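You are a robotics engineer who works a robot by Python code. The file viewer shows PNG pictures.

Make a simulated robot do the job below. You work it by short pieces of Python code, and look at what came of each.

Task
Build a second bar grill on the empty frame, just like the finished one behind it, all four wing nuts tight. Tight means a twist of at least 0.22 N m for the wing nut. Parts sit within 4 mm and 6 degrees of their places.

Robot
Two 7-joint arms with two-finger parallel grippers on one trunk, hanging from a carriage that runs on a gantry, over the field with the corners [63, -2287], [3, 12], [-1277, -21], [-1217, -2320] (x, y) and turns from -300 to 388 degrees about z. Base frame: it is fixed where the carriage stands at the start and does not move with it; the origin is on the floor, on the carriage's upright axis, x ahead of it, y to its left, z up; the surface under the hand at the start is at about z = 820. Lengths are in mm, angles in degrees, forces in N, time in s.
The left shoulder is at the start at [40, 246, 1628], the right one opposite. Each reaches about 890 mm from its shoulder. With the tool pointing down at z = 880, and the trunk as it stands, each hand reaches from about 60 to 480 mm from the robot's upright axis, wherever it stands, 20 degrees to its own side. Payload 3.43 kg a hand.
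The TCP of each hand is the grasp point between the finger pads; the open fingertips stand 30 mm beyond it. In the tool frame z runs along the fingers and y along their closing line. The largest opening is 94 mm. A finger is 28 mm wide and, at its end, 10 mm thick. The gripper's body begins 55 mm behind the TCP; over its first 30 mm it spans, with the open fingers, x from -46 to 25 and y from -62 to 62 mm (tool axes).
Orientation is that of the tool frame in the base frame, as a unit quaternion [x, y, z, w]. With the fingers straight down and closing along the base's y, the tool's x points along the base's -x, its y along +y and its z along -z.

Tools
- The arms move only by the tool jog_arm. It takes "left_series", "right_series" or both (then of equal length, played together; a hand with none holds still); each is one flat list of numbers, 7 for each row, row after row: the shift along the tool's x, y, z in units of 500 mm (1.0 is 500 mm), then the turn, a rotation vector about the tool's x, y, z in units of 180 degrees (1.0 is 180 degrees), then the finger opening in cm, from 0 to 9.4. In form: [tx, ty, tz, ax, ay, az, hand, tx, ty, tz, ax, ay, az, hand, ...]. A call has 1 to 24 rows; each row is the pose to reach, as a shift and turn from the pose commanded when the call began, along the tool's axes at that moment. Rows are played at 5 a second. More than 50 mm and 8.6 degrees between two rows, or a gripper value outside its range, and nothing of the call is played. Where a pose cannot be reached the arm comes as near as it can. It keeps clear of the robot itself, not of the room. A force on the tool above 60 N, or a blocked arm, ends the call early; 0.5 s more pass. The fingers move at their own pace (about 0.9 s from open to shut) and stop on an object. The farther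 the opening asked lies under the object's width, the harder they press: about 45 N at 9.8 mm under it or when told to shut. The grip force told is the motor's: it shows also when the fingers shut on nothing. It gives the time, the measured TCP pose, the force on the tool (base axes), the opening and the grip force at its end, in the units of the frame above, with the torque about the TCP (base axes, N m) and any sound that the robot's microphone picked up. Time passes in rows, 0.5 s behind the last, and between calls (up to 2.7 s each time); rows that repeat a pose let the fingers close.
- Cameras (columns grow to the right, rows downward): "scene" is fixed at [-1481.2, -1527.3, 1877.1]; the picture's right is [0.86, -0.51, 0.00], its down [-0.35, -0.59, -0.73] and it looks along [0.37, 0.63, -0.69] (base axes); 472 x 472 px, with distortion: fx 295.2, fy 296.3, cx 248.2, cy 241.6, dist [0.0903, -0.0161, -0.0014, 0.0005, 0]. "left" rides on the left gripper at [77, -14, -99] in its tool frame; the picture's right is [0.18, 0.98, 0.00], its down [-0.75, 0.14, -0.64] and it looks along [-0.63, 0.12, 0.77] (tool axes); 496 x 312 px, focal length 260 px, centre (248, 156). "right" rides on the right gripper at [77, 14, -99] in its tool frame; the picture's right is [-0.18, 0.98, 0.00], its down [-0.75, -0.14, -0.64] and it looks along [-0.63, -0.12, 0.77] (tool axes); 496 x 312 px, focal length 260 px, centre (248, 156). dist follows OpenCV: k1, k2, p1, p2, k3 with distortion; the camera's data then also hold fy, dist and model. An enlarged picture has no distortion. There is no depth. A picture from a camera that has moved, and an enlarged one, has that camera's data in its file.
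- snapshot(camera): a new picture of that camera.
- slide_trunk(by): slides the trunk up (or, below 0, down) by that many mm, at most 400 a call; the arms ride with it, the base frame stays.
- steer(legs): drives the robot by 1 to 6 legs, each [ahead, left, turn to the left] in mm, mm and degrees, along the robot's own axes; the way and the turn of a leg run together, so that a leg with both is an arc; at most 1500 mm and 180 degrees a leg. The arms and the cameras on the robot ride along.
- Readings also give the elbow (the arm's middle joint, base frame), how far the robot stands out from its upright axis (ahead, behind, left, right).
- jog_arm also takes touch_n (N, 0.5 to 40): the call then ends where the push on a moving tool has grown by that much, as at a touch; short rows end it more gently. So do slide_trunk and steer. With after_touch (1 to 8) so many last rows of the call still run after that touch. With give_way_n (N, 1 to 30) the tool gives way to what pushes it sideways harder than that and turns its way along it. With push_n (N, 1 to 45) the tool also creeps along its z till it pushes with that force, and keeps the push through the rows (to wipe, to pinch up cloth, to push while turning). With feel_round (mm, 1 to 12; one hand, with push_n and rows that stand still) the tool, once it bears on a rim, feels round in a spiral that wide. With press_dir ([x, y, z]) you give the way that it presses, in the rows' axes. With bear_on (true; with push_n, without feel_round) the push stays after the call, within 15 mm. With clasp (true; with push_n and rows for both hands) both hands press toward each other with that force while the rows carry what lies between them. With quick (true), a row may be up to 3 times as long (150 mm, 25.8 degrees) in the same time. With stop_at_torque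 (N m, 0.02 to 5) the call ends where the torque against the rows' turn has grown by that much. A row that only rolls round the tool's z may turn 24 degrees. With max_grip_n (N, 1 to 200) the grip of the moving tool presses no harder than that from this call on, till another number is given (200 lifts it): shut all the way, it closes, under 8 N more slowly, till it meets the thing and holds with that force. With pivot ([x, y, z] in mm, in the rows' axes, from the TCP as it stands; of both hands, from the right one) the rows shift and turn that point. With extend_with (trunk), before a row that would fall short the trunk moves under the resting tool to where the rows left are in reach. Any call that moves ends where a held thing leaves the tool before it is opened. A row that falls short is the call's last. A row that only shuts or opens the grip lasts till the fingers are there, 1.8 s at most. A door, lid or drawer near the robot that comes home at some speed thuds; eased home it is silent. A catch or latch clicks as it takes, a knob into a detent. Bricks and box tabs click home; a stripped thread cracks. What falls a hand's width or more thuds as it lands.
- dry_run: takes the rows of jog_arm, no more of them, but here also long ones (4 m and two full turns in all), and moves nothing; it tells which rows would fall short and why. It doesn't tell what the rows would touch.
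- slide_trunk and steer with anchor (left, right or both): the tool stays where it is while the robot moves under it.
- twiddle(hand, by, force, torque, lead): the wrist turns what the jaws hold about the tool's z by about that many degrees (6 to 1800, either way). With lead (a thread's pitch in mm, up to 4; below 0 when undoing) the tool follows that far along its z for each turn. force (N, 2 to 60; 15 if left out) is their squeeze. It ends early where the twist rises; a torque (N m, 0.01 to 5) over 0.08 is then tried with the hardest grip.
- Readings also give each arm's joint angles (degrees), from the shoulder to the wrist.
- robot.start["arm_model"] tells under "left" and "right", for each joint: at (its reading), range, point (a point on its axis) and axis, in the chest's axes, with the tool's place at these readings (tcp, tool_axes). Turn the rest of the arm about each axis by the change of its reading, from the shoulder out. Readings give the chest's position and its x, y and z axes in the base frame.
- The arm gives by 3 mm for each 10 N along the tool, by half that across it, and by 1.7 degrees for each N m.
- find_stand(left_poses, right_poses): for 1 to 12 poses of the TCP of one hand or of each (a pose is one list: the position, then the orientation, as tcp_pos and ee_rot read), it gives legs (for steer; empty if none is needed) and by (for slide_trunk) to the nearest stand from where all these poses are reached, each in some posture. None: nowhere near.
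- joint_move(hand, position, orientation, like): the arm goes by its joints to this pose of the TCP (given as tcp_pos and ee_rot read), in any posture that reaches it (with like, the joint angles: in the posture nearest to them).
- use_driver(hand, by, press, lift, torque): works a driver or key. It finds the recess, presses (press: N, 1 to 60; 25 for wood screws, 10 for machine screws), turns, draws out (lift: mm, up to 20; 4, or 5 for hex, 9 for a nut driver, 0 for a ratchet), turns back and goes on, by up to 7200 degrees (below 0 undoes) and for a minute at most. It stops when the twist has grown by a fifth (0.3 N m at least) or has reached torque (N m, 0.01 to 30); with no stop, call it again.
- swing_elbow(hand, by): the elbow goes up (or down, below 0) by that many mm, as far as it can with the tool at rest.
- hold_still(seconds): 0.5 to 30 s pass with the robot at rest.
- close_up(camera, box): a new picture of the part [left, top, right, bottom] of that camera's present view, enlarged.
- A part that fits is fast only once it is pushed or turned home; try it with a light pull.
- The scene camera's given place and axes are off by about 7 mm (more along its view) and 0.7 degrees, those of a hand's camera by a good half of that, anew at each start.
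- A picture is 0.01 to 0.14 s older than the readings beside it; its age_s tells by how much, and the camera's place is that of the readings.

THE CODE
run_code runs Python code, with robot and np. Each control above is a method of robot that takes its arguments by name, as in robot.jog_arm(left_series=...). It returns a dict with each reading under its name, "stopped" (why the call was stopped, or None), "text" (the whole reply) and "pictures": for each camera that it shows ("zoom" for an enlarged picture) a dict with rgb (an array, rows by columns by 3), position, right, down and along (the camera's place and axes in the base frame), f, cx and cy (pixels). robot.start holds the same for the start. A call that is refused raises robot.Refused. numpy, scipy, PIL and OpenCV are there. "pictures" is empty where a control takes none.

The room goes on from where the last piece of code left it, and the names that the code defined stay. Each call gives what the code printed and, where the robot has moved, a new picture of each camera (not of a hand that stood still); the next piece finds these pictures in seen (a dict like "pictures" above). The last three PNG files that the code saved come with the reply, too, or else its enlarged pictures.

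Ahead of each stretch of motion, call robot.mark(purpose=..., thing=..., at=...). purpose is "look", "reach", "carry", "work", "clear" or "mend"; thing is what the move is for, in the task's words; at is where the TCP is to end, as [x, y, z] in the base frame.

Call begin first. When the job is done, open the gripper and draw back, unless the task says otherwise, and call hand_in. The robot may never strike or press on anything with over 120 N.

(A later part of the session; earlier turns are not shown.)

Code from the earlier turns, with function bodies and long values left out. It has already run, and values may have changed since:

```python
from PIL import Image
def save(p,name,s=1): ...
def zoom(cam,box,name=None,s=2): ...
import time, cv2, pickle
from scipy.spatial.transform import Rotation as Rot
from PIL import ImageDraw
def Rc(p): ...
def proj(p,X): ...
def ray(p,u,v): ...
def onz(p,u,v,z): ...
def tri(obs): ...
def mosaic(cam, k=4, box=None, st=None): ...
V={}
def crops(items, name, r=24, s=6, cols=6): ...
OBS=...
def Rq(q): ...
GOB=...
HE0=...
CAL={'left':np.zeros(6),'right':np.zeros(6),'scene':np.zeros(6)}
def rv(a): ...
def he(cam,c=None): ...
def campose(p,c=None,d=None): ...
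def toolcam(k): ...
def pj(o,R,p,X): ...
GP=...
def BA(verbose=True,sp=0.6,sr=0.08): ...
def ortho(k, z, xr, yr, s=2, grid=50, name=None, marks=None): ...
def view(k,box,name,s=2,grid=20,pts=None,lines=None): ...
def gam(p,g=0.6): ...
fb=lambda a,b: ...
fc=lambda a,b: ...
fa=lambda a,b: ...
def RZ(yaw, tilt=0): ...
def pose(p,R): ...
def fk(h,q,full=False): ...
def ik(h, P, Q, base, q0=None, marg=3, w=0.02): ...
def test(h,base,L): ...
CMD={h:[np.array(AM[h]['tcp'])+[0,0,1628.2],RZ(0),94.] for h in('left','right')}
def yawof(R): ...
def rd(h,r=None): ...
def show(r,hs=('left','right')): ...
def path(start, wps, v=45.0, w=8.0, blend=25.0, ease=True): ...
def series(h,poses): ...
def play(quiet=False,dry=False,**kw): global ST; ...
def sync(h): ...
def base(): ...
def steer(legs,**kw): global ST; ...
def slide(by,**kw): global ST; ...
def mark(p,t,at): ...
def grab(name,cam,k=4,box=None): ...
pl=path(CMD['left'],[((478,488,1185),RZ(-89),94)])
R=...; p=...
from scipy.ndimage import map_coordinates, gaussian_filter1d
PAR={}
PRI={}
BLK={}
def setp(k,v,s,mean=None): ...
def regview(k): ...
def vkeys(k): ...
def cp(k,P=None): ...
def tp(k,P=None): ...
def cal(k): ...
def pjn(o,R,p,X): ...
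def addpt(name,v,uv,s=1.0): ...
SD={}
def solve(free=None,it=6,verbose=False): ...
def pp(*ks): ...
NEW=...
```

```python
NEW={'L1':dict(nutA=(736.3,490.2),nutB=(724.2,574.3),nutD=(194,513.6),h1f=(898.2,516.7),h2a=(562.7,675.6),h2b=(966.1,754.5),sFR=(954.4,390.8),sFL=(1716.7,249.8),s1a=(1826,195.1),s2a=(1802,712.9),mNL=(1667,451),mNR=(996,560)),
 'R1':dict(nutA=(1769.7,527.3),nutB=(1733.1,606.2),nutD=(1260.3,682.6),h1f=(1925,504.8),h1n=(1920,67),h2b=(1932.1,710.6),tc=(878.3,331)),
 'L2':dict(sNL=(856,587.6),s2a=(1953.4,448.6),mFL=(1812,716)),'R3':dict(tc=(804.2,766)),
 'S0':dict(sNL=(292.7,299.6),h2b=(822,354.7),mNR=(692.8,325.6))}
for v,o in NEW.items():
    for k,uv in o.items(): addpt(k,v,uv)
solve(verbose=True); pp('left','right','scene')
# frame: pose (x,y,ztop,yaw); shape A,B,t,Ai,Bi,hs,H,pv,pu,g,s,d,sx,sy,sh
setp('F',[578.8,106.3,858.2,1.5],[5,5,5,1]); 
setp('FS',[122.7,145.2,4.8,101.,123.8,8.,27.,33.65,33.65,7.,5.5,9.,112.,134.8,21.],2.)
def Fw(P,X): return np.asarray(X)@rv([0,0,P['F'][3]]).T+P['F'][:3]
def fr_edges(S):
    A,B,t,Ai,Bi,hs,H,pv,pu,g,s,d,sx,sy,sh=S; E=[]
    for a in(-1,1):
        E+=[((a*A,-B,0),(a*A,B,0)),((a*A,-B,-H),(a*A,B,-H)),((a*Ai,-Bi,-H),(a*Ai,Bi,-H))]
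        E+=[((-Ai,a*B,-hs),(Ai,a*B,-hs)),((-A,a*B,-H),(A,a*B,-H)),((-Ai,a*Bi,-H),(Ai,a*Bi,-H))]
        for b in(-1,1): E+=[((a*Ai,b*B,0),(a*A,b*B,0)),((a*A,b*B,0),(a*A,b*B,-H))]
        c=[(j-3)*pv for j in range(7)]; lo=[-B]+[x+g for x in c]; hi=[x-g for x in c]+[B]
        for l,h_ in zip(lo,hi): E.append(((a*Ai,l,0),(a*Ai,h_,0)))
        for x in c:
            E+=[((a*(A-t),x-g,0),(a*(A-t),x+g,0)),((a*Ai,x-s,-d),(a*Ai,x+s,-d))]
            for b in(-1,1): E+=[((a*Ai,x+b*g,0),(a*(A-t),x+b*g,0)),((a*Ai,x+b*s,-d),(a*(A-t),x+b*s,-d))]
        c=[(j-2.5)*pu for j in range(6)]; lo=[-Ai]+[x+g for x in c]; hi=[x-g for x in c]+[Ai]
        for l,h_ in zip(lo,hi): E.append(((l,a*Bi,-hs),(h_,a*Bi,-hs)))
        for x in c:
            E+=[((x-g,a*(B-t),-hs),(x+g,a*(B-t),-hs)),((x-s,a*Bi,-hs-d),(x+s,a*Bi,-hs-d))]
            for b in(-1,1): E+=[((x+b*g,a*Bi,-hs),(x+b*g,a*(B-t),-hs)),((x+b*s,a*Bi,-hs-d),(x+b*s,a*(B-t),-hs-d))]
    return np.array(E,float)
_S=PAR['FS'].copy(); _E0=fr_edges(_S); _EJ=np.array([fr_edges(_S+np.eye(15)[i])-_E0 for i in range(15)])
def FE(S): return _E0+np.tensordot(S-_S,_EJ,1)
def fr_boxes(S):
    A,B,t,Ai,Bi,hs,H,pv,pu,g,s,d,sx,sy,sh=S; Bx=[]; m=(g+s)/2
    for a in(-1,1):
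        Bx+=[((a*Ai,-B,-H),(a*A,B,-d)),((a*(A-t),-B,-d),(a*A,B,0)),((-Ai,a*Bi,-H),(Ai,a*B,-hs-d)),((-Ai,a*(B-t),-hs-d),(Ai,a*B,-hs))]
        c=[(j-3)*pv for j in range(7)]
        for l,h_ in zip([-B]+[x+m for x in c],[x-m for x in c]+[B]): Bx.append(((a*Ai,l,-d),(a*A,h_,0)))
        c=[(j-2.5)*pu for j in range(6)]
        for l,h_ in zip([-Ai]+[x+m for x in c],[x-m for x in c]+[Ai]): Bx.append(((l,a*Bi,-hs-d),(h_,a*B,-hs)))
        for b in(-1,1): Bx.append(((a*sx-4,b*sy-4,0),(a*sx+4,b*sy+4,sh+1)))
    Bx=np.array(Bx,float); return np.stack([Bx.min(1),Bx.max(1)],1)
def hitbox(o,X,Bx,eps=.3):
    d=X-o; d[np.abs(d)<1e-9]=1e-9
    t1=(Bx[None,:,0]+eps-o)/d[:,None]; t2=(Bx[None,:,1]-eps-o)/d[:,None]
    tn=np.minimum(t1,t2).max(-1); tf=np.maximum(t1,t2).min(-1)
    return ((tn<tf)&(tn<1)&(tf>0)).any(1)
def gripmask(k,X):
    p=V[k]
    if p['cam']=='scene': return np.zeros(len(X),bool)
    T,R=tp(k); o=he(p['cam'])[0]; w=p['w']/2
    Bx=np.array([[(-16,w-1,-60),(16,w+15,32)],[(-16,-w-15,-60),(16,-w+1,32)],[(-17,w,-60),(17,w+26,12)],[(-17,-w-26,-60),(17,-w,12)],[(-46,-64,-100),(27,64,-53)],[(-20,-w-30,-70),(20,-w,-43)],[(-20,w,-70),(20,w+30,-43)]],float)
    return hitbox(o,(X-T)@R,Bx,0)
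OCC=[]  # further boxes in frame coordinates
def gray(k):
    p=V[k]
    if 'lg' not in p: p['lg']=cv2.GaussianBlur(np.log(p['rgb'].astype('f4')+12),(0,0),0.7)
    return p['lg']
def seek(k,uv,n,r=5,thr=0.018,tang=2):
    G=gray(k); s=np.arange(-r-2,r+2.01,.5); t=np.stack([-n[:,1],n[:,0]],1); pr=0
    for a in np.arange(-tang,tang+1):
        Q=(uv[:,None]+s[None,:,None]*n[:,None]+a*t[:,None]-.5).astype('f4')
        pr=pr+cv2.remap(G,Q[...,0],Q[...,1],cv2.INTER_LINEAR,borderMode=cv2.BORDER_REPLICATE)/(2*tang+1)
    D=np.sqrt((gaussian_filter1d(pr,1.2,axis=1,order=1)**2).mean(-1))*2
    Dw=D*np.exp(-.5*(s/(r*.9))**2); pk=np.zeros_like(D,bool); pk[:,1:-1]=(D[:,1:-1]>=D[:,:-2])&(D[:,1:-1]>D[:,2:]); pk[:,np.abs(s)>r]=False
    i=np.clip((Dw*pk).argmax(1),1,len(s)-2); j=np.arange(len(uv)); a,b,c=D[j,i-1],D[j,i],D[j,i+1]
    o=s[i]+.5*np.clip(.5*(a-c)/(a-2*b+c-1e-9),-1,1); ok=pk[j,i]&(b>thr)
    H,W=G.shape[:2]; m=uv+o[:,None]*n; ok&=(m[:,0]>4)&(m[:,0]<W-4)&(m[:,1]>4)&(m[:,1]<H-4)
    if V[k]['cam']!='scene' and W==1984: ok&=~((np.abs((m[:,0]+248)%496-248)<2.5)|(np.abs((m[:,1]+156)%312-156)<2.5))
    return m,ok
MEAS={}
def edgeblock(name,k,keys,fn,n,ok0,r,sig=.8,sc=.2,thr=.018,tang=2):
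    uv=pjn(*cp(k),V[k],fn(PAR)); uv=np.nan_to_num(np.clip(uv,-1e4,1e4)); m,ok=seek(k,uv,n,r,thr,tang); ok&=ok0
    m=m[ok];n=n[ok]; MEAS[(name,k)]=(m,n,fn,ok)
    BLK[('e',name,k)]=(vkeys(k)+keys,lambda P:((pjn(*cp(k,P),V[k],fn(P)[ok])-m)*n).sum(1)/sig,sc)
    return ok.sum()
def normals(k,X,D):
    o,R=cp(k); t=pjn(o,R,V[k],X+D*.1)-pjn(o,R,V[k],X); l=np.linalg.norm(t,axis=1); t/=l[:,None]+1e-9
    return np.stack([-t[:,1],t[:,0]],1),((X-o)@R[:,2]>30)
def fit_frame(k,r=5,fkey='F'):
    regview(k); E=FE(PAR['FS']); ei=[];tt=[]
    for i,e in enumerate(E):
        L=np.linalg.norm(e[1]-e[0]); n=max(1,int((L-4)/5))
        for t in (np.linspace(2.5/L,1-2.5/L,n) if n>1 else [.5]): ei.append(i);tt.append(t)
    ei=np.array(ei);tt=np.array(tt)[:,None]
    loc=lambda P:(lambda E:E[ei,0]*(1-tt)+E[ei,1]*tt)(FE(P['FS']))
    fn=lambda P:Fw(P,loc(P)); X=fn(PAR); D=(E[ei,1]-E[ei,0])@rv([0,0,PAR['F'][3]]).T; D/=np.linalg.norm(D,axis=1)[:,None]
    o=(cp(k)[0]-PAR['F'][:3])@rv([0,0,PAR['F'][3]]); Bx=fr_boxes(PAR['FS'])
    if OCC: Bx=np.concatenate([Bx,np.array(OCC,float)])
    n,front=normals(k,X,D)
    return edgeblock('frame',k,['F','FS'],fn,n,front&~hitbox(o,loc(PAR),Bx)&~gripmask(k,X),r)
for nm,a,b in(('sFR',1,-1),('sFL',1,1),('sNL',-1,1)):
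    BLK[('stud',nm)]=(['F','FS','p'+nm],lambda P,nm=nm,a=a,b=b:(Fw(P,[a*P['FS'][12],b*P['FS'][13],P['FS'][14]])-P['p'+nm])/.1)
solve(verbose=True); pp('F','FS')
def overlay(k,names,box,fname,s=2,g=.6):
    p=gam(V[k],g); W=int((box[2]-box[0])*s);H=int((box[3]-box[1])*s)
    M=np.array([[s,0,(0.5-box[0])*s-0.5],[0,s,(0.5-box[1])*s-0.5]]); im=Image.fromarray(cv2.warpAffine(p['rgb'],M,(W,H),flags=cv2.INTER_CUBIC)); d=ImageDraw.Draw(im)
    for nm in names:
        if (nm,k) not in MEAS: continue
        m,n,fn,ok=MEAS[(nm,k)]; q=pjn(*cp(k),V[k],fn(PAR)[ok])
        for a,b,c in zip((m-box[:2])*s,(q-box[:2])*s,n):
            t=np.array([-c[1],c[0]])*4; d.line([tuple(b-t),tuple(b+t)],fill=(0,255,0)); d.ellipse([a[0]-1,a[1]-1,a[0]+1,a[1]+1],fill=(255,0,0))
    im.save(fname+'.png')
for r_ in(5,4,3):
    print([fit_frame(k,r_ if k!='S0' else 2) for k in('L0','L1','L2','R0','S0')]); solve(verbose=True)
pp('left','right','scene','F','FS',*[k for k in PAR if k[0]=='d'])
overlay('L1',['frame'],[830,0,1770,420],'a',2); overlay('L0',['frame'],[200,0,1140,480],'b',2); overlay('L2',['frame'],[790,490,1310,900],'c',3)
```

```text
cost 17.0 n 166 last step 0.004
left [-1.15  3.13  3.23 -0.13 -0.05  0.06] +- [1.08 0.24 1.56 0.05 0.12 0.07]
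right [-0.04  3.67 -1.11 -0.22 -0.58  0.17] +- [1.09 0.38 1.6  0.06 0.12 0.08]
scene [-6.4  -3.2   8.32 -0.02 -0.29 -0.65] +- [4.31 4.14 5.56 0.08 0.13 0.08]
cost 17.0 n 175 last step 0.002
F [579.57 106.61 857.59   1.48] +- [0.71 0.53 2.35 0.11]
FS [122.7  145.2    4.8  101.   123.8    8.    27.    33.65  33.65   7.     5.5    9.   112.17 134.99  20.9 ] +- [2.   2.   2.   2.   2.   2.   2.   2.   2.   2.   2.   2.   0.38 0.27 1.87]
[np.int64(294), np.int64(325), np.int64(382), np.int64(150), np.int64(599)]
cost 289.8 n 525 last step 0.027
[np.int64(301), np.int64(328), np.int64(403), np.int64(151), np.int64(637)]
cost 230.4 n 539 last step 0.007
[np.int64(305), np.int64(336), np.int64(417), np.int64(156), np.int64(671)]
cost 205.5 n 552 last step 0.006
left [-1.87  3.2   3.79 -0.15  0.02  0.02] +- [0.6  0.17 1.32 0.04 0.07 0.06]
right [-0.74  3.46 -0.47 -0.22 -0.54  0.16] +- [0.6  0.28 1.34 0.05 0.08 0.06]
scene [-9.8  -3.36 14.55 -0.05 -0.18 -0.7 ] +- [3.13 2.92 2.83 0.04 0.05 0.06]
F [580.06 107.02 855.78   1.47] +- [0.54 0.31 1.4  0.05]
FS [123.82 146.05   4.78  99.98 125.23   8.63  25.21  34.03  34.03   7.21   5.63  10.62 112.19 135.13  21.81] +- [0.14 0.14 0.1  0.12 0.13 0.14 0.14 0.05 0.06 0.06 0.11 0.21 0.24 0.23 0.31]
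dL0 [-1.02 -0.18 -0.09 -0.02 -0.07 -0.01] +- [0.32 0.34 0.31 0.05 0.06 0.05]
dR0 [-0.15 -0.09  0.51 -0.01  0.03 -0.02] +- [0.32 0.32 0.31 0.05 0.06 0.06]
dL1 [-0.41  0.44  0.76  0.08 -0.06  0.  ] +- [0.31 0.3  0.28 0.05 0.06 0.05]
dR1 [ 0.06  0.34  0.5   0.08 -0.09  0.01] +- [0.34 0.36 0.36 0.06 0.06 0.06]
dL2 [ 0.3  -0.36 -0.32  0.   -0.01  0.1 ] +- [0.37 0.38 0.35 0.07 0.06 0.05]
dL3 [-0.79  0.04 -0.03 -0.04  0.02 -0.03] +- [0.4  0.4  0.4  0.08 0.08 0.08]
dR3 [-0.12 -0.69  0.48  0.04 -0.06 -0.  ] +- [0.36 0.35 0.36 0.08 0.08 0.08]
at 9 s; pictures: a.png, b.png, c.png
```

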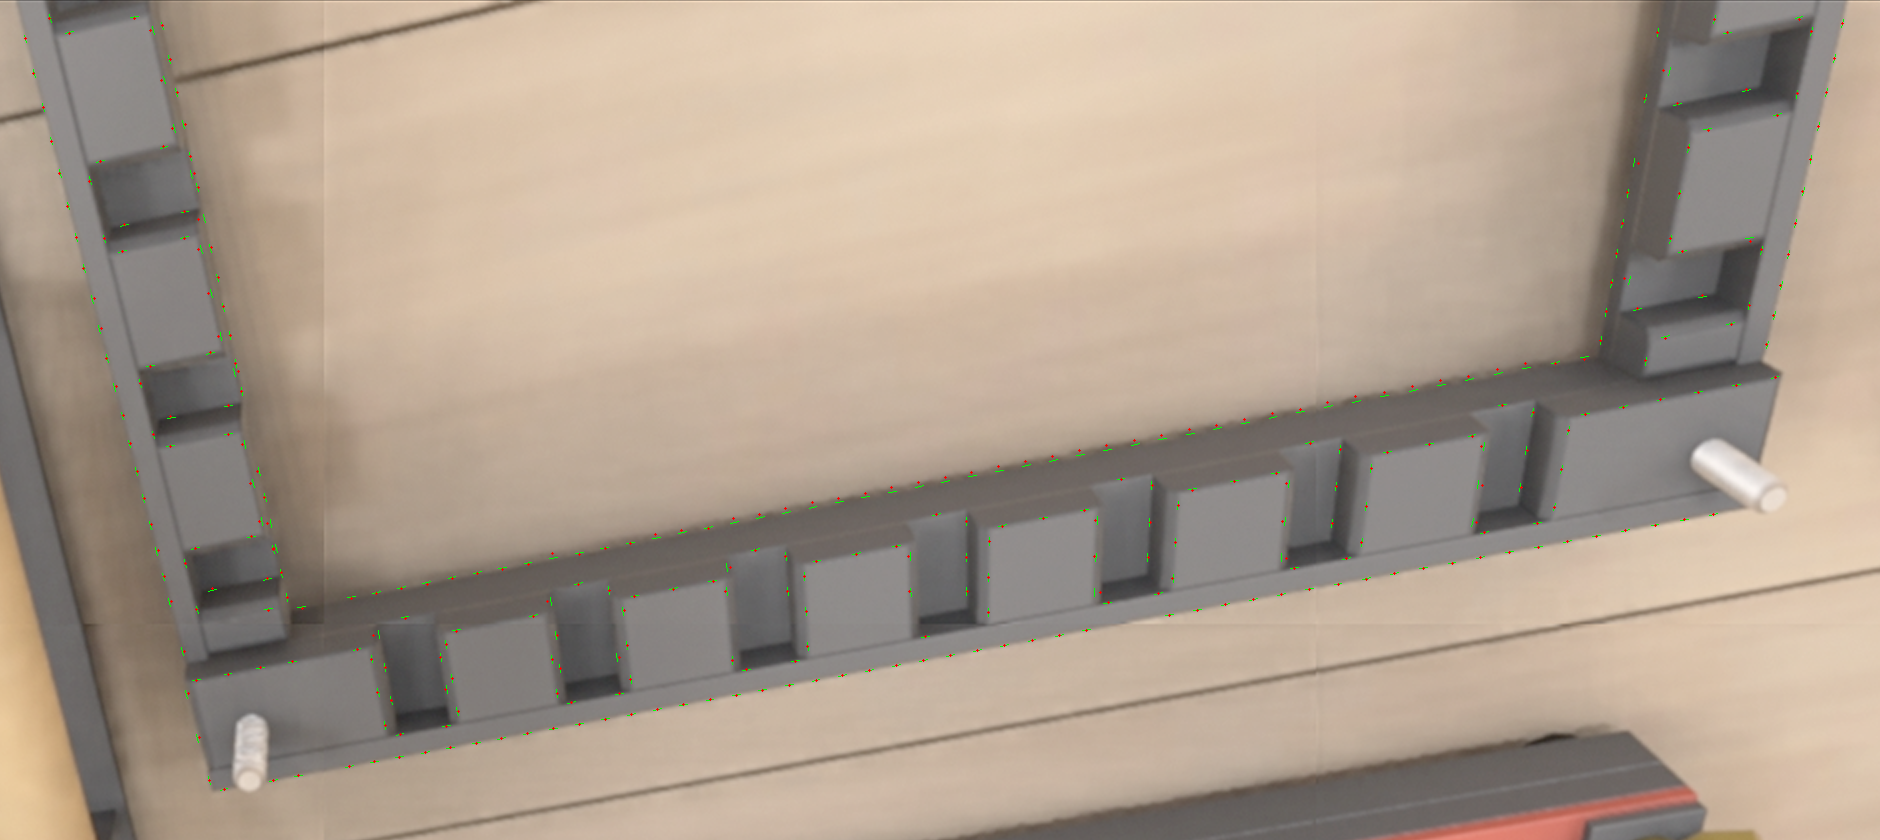

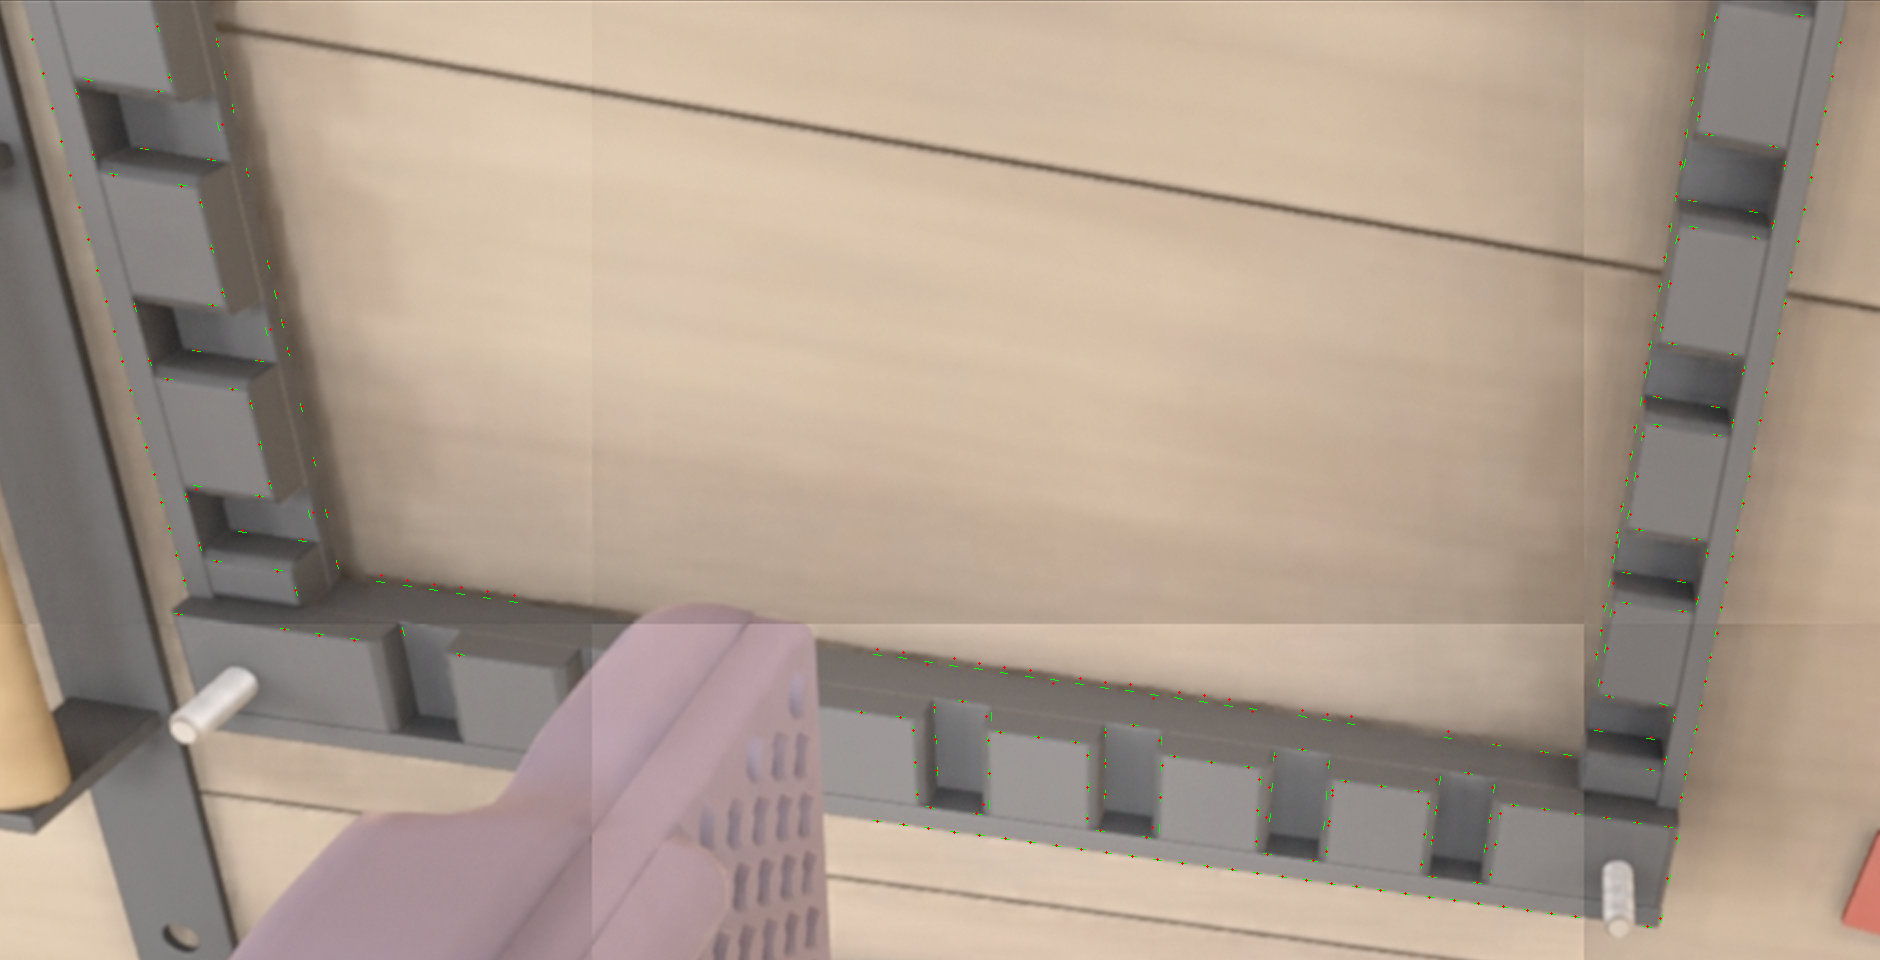

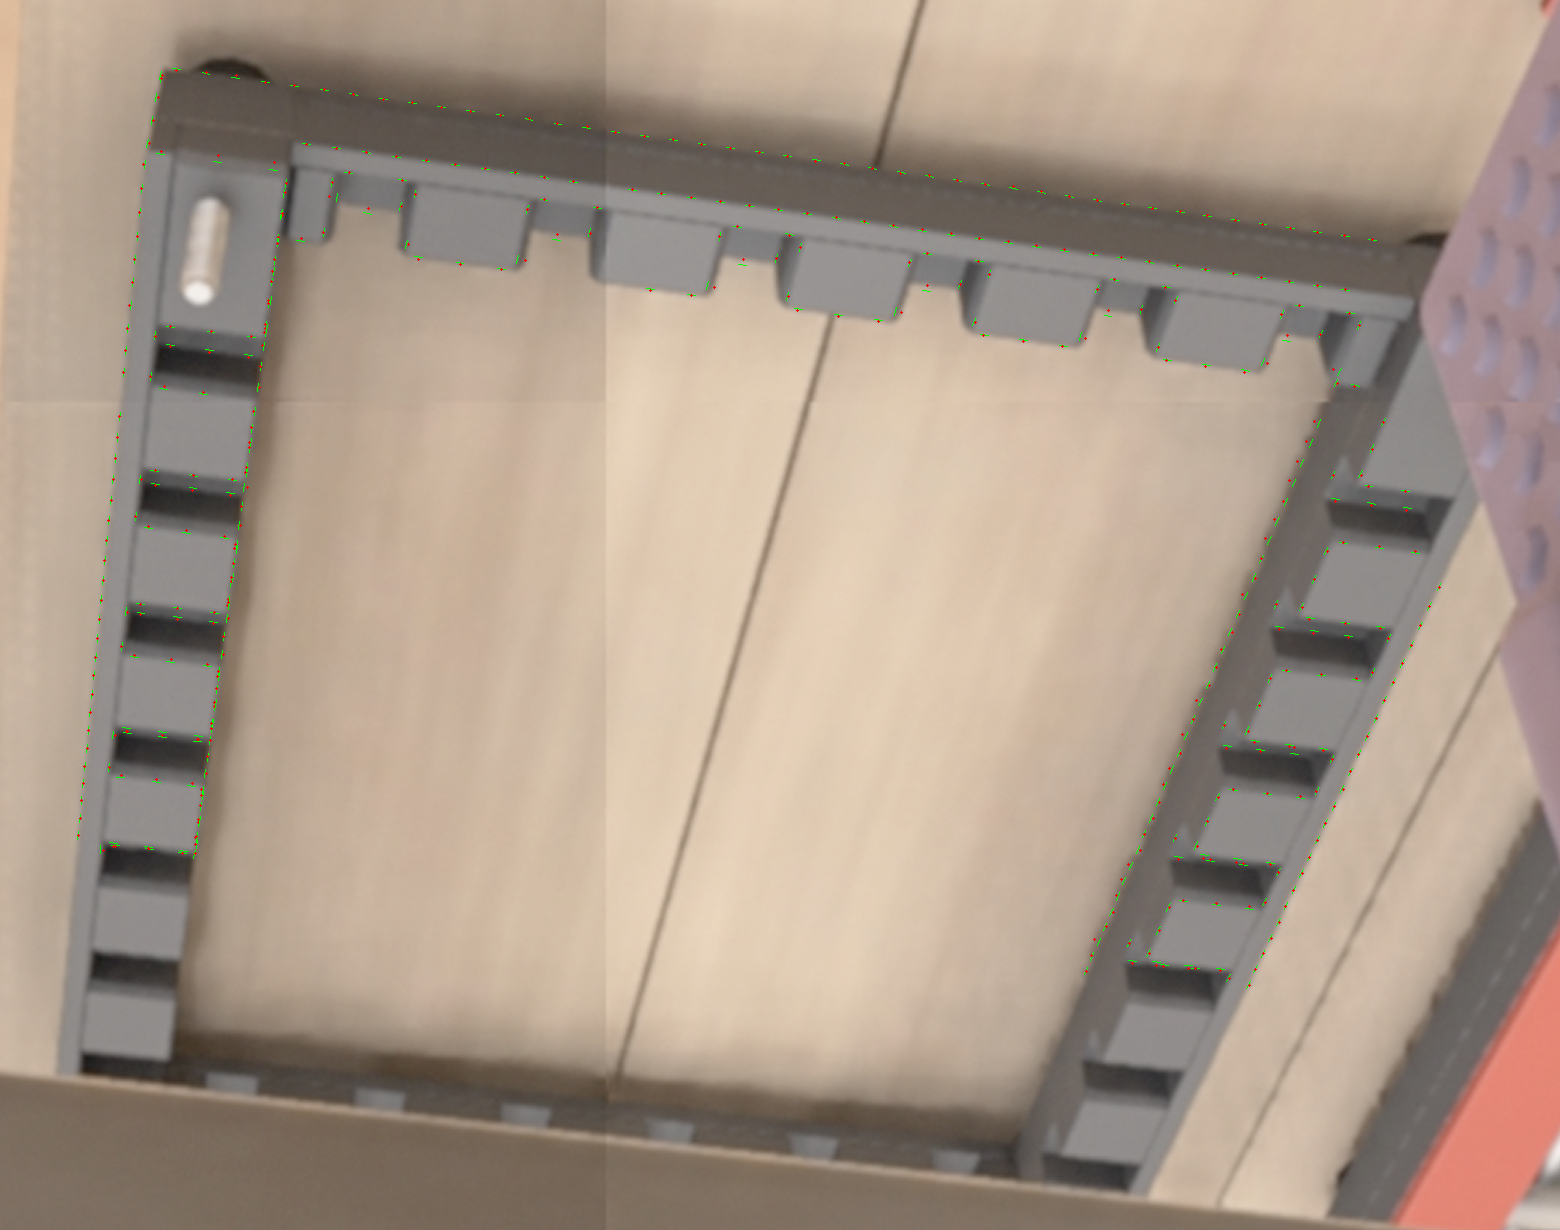

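```python
_fe=fr_edges
def fr_edges(S):
    E=_fe(S); H=S[6];Ai=S[3];Bi=S[4]
    keep=[i for i in range(len(E)) if i not in _drop]; return E[keep]
E=_fe(_S); _drop=[i for i,e in enumerate(E) if abs(e[0,2]+_S[6])<1e-6 and abs(e[1,2]+_S[6])<1e-6 and (abs(abs(e[0,0])-_S[3])<1e-6)]
print(_drop)
_E0=fr_edges(_S); _EJ=np.array([fr_edges(_S+np.eye(15)[i])-_E0 for i in range(15)])
# bars: own (x,y,yaw); rack-wide (z,r,L)
setp('RA',[843,5,279.],[5,1,5]); setp('RB',[843,5,235.],[5,1,5])
def barax(P,b):
    x,y,a=P[b][:3]; S=P['R'+b[0]]; z=P[b][3] if len(P[b])>3 else S[0]
    return np.array([x,y,z]),np.array([np.cos(np.radians(a)),np.sin(np.radians(a)),0]),S[1],S[2]
def fit_bar(b,k,r=5,ends=True,ch=0.8,nm=None):
    nm=nm or b
    regview(k); c,d,rad,L=barax(PAR,b); o,R=cp(k); ts=np.arange(-L/2+6,L/2-5,7.)
    e1=np.cross([0,0,1.],d); e2=np.array([0,0,1.]); w=o-c; ph=np.arctan2(w@e2,w@e1); al=np.arccos(rad/np.hypot(w@e1,w@e2))
    def mk(T,PH,DR,DL):
        def fn(P):
            c,d,rad,L=barax(P,b); e1=np.cross([0,0,1.],d)
            return c+(T*L/2+DL)[:,None]*d+((rad+DR)*np.cos(PH))[:,None]*e1+((rad+DR)*np.sin(PH))[:,None]*e2
        return fn
    T=np.r_[ts,ts]/(L/2); PH=np.r_[np.full(len(ts),ph+al),np.full(len(ts),ph-al)]; fn=mk(T,PH,0*T,0*T); X=fn(PAR)
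    n,front=normals(k,X,np.tile(d,(len(X),1))); cnt=edgeblock(nm,k,[b,'R'+b[0]],fn,n,front&~gripmask(k,X),r,sig=1.,sc=.12)
    if ends:
        TT=[];PP=[];DR=[];DL=[];N=[]; a=np.linspace(0,2*np.pi,90,endpoint=False)
        for e in(-1,1):
            cand=(np.full(180,e*1.),np.r_[a,a],np.r_[0*a,0*a-ch],np.r_[0*a-e*ch,0*a]); uv=pjn(o,R,V[k],mk(*cand)(PAR))
            t=pjn(o,R,V[k],c+d*e*(L/2+1))-pjn(o,R,V[k],c+d*e*L/2); t/=np.linalg.norm(t)
            for an in(-30,-15,0,15,30):
                nn=rv([0,0,an])[:2,:2]@t; i=(uv@nn).argmax(); TT.append(cand[0][i]);PP.append(cand[1][i]);DR.append(cand[2][i]);DL.append(cand[3][i]);N.append(nn)
        fn=mk(*map(np.array,(TT,PP,DR,DL))); X=fn(PAR)
        cnt+=1000*edgeblock(nm+'e',k,[b,'R'+b[0]],fn,np.array(N),((X-o)@R[:,2]>30)&~gripmask(k,X),r,sig=1.,sc=.4,tang=1)
    return int(cnt)
L2=cal('L2');L0=cal('L0');L3=cal('L3');R0=cal('R0')
eA=[(932,360),(1005,372),(1076,383),(1147,395),(1216,406),(1285,417)]
print(tri([(L2,932,360),(L3,893,775)]),tri([(L2,1285,417),(L0,1276,383)]))
print(tri([(R0,1270,546),(cal('L1'),765,411),(cal('R1'),1840,450)]))
zb=842
for i,uv in enumerate(eA):
    e=onz(L2,*uv,zb); setp(f'A{i}',[e[0]-139.5*np.sin(np.radians(1)),e[1]+139.5,91.],[4,4,2]); print(i,e)
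print(onz(L0,1879,477,zb),onz(L0,1935,408,zb))
for i,(a,b) in enumerate(zip([(1199,22),(1103,50),(1009,80),(915,111),(831,136),(740,167),(663,189)],[(1270,546),(1200,562),(1131,577),(1061,593),(1000,606),(932,622),(873,635)])):
    a=onz(R0,*a,zb);b=onz(R0,*b,zb); setp(f'B{i}',[*((a+b)/2)[:2],np.degrees(np.arctan2(*(b-a)[1::-1]))],[4,4,2]); print(i,a,b,np.linalg.norm(b-a))
```

```text
[2, 5, 105, 108]
(array([482.95, 347.14, 838.68]), [0.31, 0.31]) (array([652.99, 351.64, 839.14]), [0.09, 0.09])
(array([ 710.67, -111.34,  839.06]), [0.27, 0.37, 0.5])
0 [483.13 348.78 842.  ]
1 [516.95 349.52 842.  ]
2 [550.3  350.58 842.  ]
3 [584.33 351.16 842.  ]
4 [617.84 352.07 842.  ]
5 [651.88 352.99 842.  ]
[646.3  629.13 842.  ] [612.03 627.87 842.  ]
0 [ 478.8  -132.44  842.  ] [ 708.1 -112.1  842. ] 230.20769235111388
1 [ 481.15 -165.69  842.  ] [ 711.37 -145.71  842.  ] 231.0822928549486
2 [ 484.34 -199.39  842.  ] [ 714.18 -179.59  842.  ] 230.69331001245922
3 [ 487.96 -234.29  842.  ] [ 717.6  -214.83  842.  ] 230.46214661161133
4 [ 490.41 -266.27  842.  ] [ 720.04 -246.14  842.  ] 230.50907937236403
5 [ 494.47 -302.42  842.  ] [ 723.8  -282.03  842.  ] 230.24101855861994
6 [ 496.56 -333.45  842.  ] [ 726.56 -313.75  842.  ] 230.84538491333848
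at 9 s; pictures: none, as the robot has not moved
```

```python
zb=839
for i,uv in enumerate(eA):
    e=onz(L2,*uv,zb); setp(f'A{i}',[e[0]-139.5*np.sin(np.radians(1.2)),e[1]+139.5,91.2],[4,4,2])
for i,(a,b) in enumerate(zip([(1199,22),(1103,50),(1009,80),(915,111),(831,136),(740,167),(663,189)],[(1270,546),(1200,562),(1131,577),(1061,593),(1000,606),(932,622),(873,635)])):
    a=onz(R0,*a,zb);b=onz(R0,*b,zb); setp(f'B{i}',[*((a+b)/2)[:2],np.degrees(np.arctan2(*(b-a)[1::-1]))],[4,4,2])
setp('RA',[zb,4.7,279.],[5,1,5]); setp('RB',[zb,4.7,234.],[5,1,5])
AN=[f'A{i}' for i in range(6)]; BN=[f'B{i}' for i in range(7)]
for r_ in(6,5,4,3):
    [fit_frame(k,3 if k!='S0' else 2) for k in('L0','L1','L2','R0','S0')]
    c=[[fit_bar(b,k,r_*(1.5 if k=='L3' else 1)) for k in('L0','L2','L3')] for b in AN]+[[fit_bar(b,k,r_*(1.5 if k=='R3' else 1)) for k in('R0','R1','L1','R3')] for b in BN]
    solve(verbose=True)
print(c); pp('left','right','scene','F','FS','RA','RB',*AN,*BN)
nm=AN+[a+'e' for a in AN]+BN+[a+'e' for a in BN]
overlay('L0',nm,[1250,0,1984,520],'a',2.5,1); overlay('L3',nm,[820,300,1420,860],'b',2.2,1); overlay('R0',nm,[620,0,1320,670],'c',2,1)
```

```text
cost 371.8 n 758 last step 0.01
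cost 311.0 n 741 last step 0.022
cost 293.1 n 737 last step 0.008
cost 271.4 n 734 last step 0.008
[[5, 4027, 1036], [5056, 5027, 3049], [5067, 5032, 2055], [5065, 4027, 3031], [8074, 5038, 29], [10074, 5033, 30], [10059, 5059, 5038, 0], [10063, 3060, 5040, 0], [9061, 3034, 26, 0], [10060, 3021, 32, 4001], [9059, 5008, 31, 0], [7054, 5007, 33, 0], [9058, 4025, 32, 0]]
left [-1.73  3.22  3.31 -0.16  0.11  0.04] +- [0.53 0.17 1.22 0.04 0.07 0.05]
right [-0.65  3.54 -0.94 -0.2  -0.44  0.22] +- [0.52 0.28 1.23 0.05 0.08 0.06]
scene [-12.35  -3.7   16.03  -0.06  -0.15  -0.72] +- [3.06 2.69 2.87 0.04 0.05 0.06]
F [579.46 107.31 855.08   1.44] +- [0.4  0.27 1.27 0.05]
FS [123.94 146.24   4.78 100.19 125.51   8.56  25.    34.07  34.06   7.22   5.67  10.85 112.27 135.27  21.93] +- [0.13 0.12 0.1  0.13 0.13 0.15 0.2  0.05 0.06 0.06 0.12 0.22 0.24 0.22 0.32]
RA [839.69   4.87 275.42] +- [1.25 0.03 0.57]
RB [836.98   4.8  234.48] +- [1.29 0.04 0.33]
A0 [480.11 486.83  91.22] +- [0.34 0.64 0.11]
A1 [513.8  487.64  91.19] +- [0.33 0.55 0.08]
A2 [547.67 488.29  91.22] +- [0.33 0.55 0.08]
A3 [581.4  489.08  91.26] +- [0.34 0.55 0.09]
A4 [615.26 489.81  91.2 ] +- [0.35 0.53 0.09]
A5 [649.14 490.5   91.22] +- [0.37 0.53 0.1 ]
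B0 [ 595.35 -121.3     5.  ] +- [0.53 0.31 0.09]
B1 [ 598.17 -155.19    5.03] +- [0.54 0.3  0.09]
B2 [ 601.4  -189.13    5.05] +- [0.57 0.32 0.12]
B3 [ 604.38 -225.45    5.03] +- [0.58 0.33 0.12]
B4 [ 607.18 -257.07    5.08] +- [0.59 0.36 0.13]
B5 [ 610.38 -293.45    5.09] +- [0.61 0.39 0.14]
B6 [ 613.2  -325.01    5.13] +- [0.63 0.4  0.14]
at 9 s; pictures: a.png, b.png, c.png
```

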